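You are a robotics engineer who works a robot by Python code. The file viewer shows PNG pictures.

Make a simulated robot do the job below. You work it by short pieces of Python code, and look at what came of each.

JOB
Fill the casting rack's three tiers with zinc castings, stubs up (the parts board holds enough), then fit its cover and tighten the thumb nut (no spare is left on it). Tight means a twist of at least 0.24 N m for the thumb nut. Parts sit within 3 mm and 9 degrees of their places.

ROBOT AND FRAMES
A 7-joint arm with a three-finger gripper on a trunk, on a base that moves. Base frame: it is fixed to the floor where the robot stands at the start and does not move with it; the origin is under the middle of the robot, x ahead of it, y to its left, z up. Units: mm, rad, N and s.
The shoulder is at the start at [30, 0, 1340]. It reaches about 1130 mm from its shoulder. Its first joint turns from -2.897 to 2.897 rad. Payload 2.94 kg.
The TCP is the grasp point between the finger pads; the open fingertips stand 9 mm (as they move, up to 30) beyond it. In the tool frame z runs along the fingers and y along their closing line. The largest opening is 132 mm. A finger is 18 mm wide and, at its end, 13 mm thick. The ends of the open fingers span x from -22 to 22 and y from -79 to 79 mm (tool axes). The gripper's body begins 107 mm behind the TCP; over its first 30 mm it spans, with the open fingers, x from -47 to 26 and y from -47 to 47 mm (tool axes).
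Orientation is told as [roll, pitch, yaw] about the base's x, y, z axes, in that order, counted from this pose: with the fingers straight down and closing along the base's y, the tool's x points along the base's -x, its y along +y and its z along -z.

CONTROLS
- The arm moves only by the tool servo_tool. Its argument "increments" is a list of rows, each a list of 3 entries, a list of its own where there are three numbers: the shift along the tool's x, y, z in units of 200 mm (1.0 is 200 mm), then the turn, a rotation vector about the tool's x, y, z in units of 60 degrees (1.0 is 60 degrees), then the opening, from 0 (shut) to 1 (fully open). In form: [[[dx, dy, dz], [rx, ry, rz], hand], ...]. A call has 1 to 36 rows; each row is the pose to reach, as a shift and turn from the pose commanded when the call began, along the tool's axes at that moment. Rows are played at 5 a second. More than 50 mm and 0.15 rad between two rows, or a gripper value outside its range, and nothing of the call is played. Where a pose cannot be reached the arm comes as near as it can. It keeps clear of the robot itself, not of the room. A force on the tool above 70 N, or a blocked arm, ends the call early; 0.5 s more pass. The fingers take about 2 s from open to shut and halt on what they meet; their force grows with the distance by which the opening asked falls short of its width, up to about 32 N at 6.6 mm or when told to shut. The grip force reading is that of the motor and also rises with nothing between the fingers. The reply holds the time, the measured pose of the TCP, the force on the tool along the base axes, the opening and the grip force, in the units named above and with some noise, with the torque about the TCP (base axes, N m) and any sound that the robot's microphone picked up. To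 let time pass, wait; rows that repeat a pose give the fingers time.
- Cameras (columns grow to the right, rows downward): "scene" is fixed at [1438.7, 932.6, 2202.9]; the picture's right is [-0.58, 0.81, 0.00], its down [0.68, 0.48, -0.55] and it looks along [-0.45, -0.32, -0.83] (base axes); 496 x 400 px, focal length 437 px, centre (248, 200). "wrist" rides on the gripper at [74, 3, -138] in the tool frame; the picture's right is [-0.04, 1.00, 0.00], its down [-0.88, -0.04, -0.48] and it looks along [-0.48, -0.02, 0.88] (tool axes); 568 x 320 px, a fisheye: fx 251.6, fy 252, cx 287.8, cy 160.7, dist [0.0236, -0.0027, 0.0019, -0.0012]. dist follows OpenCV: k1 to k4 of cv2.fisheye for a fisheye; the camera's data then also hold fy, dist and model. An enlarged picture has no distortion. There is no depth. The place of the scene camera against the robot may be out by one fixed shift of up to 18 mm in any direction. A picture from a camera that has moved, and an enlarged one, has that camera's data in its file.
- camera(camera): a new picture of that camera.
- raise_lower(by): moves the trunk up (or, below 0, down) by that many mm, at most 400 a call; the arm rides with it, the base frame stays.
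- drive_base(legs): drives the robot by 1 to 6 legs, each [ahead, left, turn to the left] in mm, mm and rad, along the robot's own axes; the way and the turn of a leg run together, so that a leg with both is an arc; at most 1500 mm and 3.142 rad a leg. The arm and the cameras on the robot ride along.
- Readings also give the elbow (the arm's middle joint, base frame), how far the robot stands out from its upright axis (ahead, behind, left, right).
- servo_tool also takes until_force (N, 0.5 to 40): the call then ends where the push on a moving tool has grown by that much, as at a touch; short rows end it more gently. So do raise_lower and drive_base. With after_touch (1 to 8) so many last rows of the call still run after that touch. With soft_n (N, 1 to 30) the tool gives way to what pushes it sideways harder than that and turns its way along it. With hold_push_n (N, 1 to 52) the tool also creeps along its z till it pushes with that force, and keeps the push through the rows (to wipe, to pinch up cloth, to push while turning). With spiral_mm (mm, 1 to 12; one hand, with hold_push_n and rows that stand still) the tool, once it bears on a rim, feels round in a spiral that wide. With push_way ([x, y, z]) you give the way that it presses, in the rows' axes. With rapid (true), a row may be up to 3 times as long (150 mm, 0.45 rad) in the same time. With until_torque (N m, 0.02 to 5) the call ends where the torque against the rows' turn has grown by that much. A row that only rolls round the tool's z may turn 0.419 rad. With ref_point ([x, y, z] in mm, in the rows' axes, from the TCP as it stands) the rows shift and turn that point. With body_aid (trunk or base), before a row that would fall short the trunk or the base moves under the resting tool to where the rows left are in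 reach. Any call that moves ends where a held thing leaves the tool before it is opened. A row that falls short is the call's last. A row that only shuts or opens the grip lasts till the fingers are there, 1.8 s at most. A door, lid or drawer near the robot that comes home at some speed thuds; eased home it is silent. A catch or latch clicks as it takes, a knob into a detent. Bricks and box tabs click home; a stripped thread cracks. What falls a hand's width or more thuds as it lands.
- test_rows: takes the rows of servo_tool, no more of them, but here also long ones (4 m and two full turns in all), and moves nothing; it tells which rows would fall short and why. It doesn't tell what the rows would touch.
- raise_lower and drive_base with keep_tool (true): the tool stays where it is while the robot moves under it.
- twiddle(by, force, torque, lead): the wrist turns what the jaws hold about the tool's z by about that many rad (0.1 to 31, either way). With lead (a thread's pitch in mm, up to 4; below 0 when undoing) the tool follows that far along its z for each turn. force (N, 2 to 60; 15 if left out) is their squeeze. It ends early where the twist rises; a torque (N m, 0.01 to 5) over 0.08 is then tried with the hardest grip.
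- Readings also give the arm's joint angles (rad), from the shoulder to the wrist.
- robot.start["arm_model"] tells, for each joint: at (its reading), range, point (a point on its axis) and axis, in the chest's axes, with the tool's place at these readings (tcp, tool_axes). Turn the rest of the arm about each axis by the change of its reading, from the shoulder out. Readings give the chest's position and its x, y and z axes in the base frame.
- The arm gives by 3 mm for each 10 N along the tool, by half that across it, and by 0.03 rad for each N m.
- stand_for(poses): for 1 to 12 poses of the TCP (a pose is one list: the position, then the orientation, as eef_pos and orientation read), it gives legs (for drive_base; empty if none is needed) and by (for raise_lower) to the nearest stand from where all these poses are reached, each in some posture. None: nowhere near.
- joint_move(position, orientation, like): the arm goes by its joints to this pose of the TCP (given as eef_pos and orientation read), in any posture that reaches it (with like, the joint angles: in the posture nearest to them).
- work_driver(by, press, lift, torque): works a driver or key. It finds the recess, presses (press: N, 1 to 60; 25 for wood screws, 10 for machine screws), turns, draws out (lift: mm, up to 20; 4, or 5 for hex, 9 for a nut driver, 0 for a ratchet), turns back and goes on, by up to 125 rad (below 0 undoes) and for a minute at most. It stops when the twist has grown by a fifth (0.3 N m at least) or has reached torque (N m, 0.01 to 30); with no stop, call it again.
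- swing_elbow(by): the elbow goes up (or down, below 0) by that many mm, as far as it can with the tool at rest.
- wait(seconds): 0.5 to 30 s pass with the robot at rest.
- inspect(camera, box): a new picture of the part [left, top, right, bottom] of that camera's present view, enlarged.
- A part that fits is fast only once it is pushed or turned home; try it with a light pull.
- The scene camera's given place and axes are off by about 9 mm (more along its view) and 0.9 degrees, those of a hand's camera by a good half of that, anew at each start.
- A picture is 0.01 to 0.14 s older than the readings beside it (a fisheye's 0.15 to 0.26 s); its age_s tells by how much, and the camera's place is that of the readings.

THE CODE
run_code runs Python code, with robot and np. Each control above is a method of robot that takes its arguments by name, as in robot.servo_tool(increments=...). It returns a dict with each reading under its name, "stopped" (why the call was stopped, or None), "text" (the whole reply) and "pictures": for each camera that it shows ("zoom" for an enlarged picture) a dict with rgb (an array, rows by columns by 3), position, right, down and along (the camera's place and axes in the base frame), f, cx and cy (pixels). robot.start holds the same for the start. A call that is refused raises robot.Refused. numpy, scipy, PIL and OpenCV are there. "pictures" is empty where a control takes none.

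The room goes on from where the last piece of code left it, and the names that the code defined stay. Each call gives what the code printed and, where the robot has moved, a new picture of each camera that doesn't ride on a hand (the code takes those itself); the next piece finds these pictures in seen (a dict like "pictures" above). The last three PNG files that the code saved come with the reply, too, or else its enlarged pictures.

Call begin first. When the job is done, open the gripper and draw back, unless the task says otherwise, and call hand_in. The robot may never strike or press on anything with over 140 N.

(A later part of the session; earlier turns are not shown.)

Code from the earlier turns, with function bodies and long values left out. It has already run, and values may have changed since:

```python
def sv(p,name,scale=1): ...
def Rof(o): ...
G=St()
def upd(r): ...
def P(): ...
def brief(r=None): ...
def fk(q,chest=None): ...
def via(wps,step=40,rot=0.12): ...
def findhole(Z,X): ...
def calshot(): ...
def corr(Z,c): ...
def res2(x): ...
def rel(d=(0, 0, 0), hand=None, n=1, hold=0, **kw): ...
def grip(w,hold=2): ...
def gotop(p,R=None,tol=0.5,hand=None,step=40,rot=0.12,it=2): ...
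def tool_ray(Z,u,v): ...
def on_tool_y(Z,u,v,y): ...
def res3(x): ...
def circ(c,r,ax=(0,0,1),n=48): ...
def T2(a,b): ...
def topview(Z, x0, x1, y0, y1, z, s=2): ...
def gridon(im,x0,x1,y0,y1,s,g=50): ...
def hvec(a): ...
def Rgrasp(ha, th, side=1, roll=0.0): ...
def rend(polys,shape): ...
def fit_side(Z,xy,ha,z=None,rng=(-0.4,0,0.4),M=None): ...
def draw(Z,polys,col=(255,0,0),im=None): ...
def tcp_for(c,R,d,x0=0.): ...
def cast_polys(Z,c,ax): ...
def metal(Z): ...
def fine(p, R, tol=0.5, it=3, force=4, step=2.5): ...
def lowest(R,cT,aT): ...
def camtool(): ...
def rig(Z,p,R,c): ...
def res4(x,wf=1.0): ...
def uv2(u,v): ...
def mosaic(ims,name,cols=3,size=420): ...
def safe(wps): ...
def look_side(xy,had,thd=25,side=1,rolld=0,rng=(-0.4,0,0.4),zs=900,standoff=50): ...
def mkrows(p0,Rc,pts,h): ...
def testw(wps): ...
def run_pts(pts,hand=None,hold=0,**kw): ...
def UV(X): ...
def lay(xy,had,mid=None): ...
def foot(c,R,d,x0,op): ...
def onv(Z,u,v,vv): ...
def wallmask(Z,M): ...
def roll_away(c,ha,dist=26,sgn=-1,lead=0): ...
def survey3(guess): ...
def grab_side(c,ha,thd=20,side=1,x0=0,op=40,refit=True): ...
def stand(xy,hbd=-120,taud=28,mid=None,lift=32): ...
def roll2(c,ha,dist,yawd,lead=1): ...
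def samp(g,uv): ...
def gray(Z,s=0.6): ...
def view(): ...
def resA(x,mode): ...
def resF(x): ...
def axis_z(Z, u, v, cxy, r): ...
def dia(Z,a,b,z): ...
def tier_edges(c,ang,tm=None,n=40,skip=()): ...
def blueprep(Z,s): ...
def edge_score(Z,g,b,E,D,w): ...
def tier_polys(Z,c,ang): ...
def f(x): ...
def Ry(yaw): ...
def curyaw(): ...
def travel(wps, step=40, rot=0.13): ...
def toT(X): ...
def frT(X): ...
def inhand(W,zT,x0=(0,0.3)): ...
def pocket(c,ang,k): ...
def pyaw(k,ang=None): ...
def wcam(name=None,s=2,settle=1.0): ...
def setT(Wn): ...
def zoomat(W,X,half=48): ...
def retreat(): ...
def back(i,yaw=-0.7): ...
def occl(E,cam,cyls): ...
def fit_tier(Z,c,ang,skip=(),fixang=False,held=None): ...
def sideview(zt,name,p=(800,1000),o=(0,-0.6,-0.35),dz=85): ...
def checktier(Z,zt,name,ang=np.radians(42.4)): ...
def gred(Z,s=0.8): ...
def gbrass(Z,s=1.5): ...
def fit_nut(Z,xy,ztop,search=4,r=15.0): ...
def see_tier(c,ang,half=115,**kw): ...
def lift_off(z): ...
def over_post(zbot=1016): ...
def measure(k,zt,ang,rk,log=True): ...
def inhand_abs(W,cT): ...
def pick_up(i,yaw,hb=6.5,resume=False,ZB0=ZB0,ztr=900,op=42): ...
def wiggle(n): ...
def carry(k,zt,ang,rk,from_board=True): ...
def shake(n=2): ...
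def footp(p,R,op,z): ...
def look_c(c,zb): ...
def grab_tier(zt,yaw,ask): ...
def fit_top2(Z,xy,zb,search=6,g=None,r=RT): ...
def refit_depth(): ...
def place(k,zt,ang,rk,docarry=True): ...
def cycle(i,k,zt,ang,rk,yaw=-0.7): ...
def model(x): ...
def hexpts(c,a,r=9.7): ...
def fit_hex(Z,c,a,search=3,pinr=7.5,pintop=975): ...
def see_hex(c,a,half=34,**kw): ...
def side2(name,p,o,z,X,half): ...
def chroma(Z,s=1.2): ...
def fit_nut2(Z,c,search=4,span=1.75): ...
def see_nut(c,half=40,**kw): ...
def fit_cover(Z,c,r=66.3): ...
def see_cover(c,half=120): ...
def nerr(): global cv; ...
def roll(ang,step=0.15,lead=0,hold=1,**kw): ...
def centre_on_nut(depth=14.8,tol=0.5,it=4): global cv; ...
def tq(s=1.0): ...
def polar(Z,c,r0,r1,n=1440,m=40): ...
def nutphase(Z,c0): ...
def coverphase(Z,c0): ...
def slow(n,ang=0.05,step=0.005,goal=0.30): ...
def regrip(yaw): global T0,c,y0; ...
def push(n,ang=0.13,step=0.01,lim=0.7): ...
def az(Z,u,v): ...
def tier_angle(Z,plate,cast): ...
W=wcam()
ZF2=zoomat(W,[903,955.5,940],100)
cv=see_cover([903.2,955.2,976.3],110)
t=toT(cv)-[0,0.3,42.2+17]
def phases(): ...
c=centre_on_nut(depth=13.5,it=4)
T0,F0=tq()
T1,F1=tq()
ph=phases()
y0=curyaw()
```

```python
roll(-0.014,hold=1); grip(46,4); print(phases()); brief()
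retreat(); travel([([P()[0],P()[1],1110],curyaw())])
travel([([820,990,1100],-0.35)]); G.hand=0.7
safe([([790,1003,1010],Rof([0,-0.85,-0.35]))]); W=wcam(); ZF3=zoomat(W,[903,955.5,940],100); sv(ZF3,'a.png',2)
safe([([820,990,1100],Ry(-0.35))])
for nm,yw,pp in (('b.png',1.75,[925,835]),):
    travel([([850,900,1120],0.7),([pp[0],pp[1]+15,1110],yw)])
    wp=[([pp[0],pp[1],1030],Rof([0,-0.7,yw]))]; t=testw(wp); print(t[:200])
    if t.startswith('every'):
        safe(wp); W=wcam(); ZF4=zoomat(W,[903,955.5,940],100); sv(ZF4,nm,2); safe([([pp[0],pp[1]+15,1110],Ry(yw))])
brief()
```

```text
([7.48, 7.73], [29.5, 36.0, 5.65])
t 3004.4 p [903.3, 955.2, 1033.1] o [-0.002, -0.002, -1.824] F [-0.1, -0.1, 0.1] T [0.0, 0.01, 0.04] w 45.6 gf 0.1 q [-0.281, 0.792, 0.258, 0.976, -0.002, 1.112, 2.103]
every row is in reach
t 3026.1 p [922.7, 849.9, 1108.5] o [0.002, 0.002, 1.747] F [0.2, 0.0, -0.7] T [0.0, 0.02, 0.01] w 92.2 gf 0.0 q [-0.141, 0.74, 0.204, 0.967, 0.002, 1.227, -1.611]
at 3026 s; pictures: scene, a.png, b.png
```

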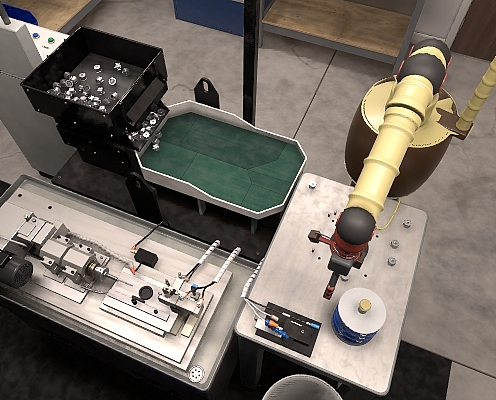

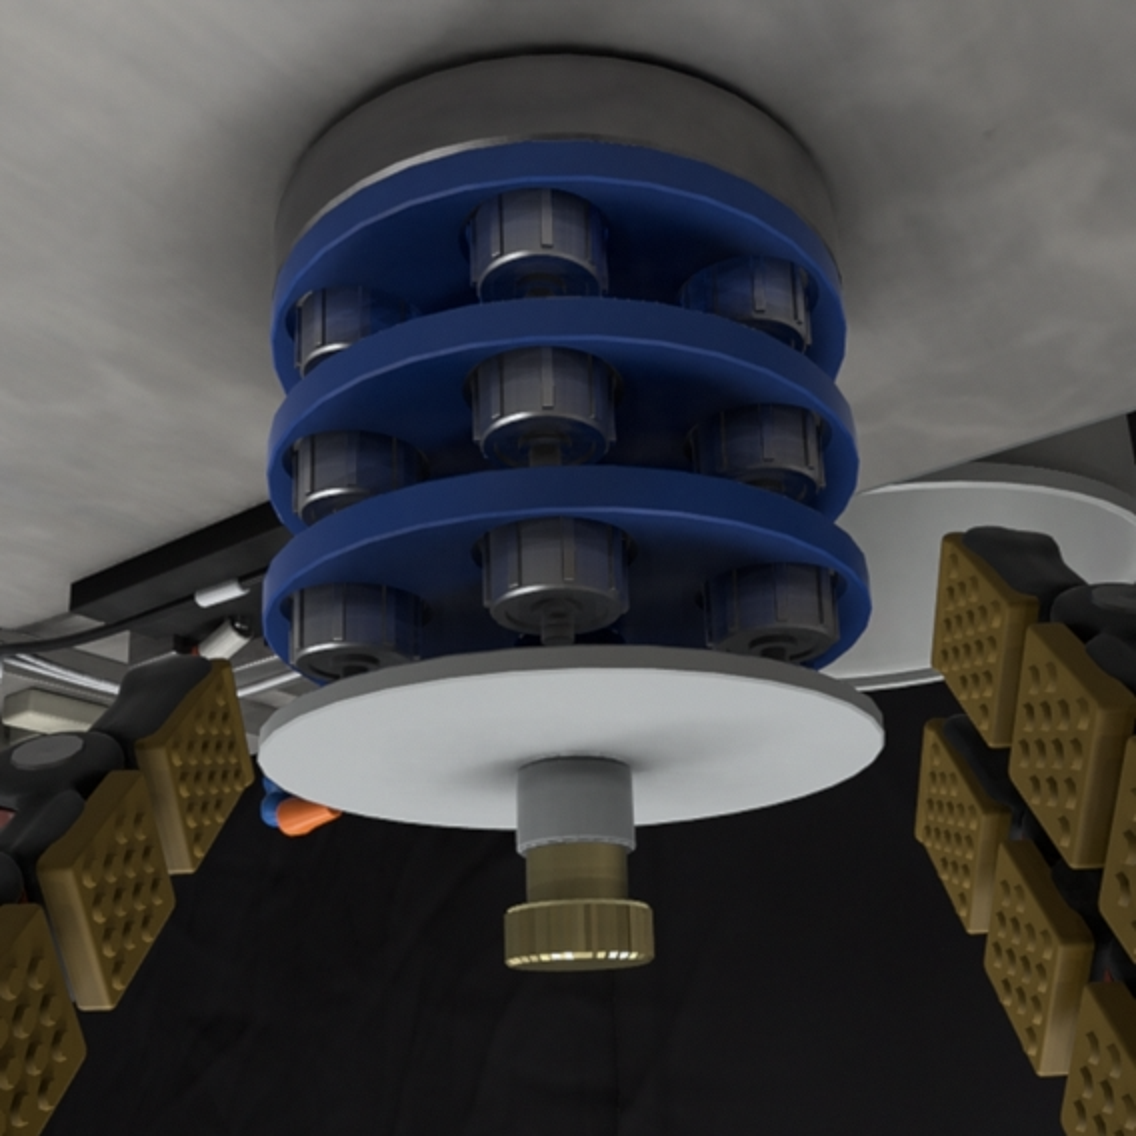

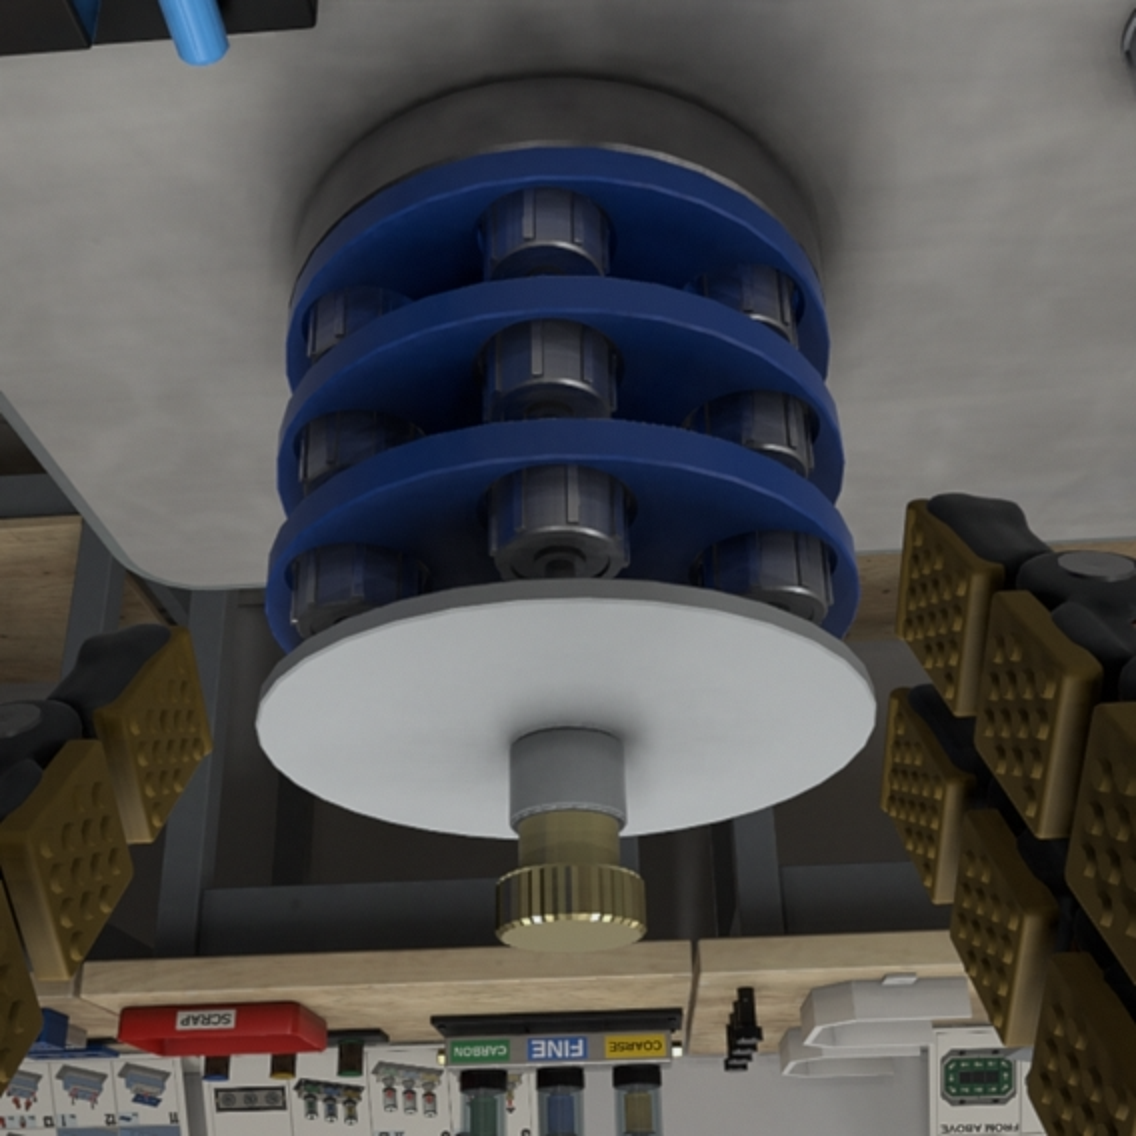

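```python
print('t1',tier_angle(ZF3,[(272,322),(846,322)],[((470,270),(608,270))]))
print('t2',tier_angle(ZF3,[(267,465),(858,458)],[((473,428),(615,428))]))
print('t3',tier_angle(ZF3,[(262,612),(871,600)],[((483,597),(629,594))]))
G.hand=1.0
travel([([800,720,1160],0.8),([700,620,1180],0.0)]); upd(robot.wait(seconds=3)); brief()
Zs=robot.inspect(camera='scene',box=[320,275,400,355])['pictures']['zoom']; sv(Zs,'a.png',2)
Zs=robot.inspect(camera='scene',box=[120,90,440,400])['pictures']['zoom']; sv(Zs,'b.png',2)
```

```text
t1 (array([902.4 , 954.65]), [np.float64(41.8)])
t2 (array([902.23, 954.38]), [np.float64(41.5)])
t3 (array([901.97, 954.24]), [np.float64(39.9)])
t 3033.4 p [701.8, 619.4, 1177.0] o [0.003, 0.001, 0.003] F [0.8, -0.7, 0.1] T [0.02, -0.01, -0.01] w 131.9 gf 0.1 q [0.225, 0.117, 0.377, 1.597, 0.003, 1.047, -0.234]
at 3033 s; pictures: scene, a.png, b.png
```

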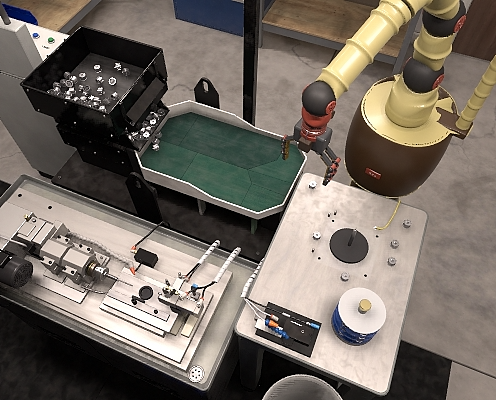

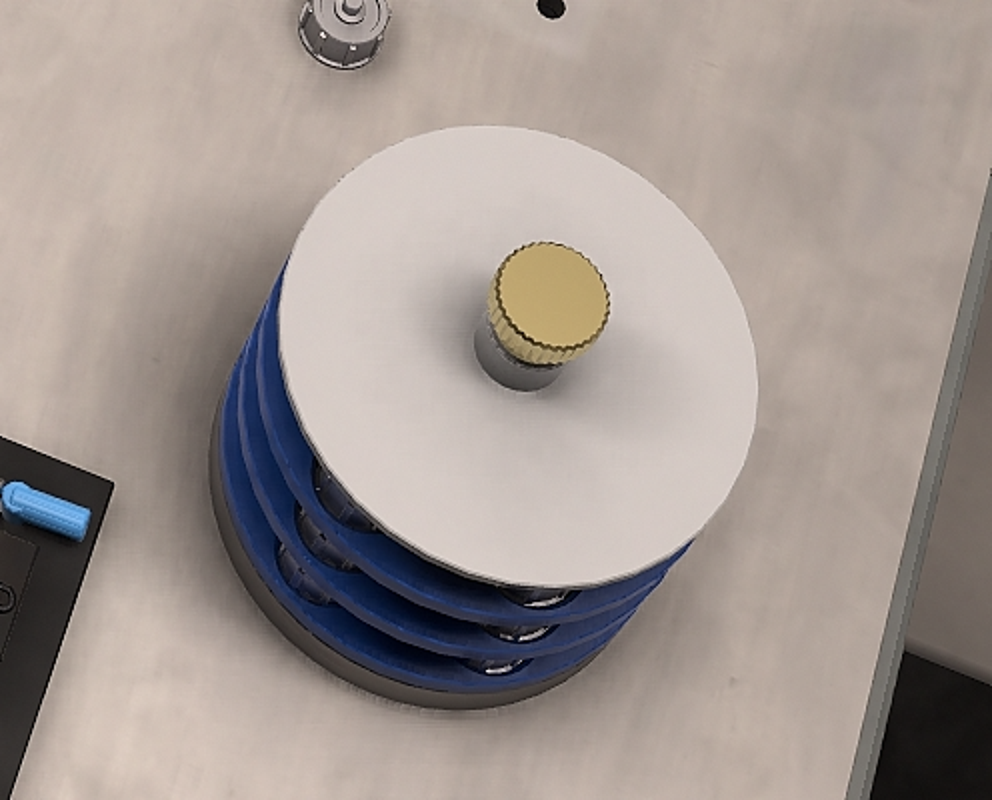

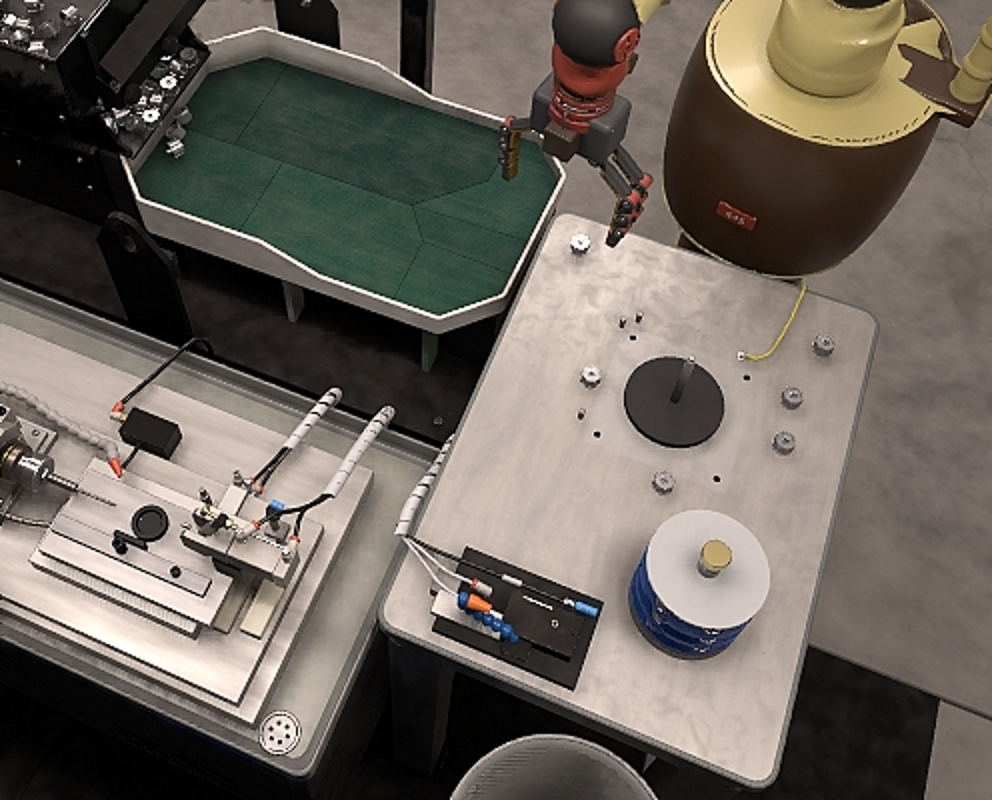

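Request:
hand_in()

```text
Handed in.
```

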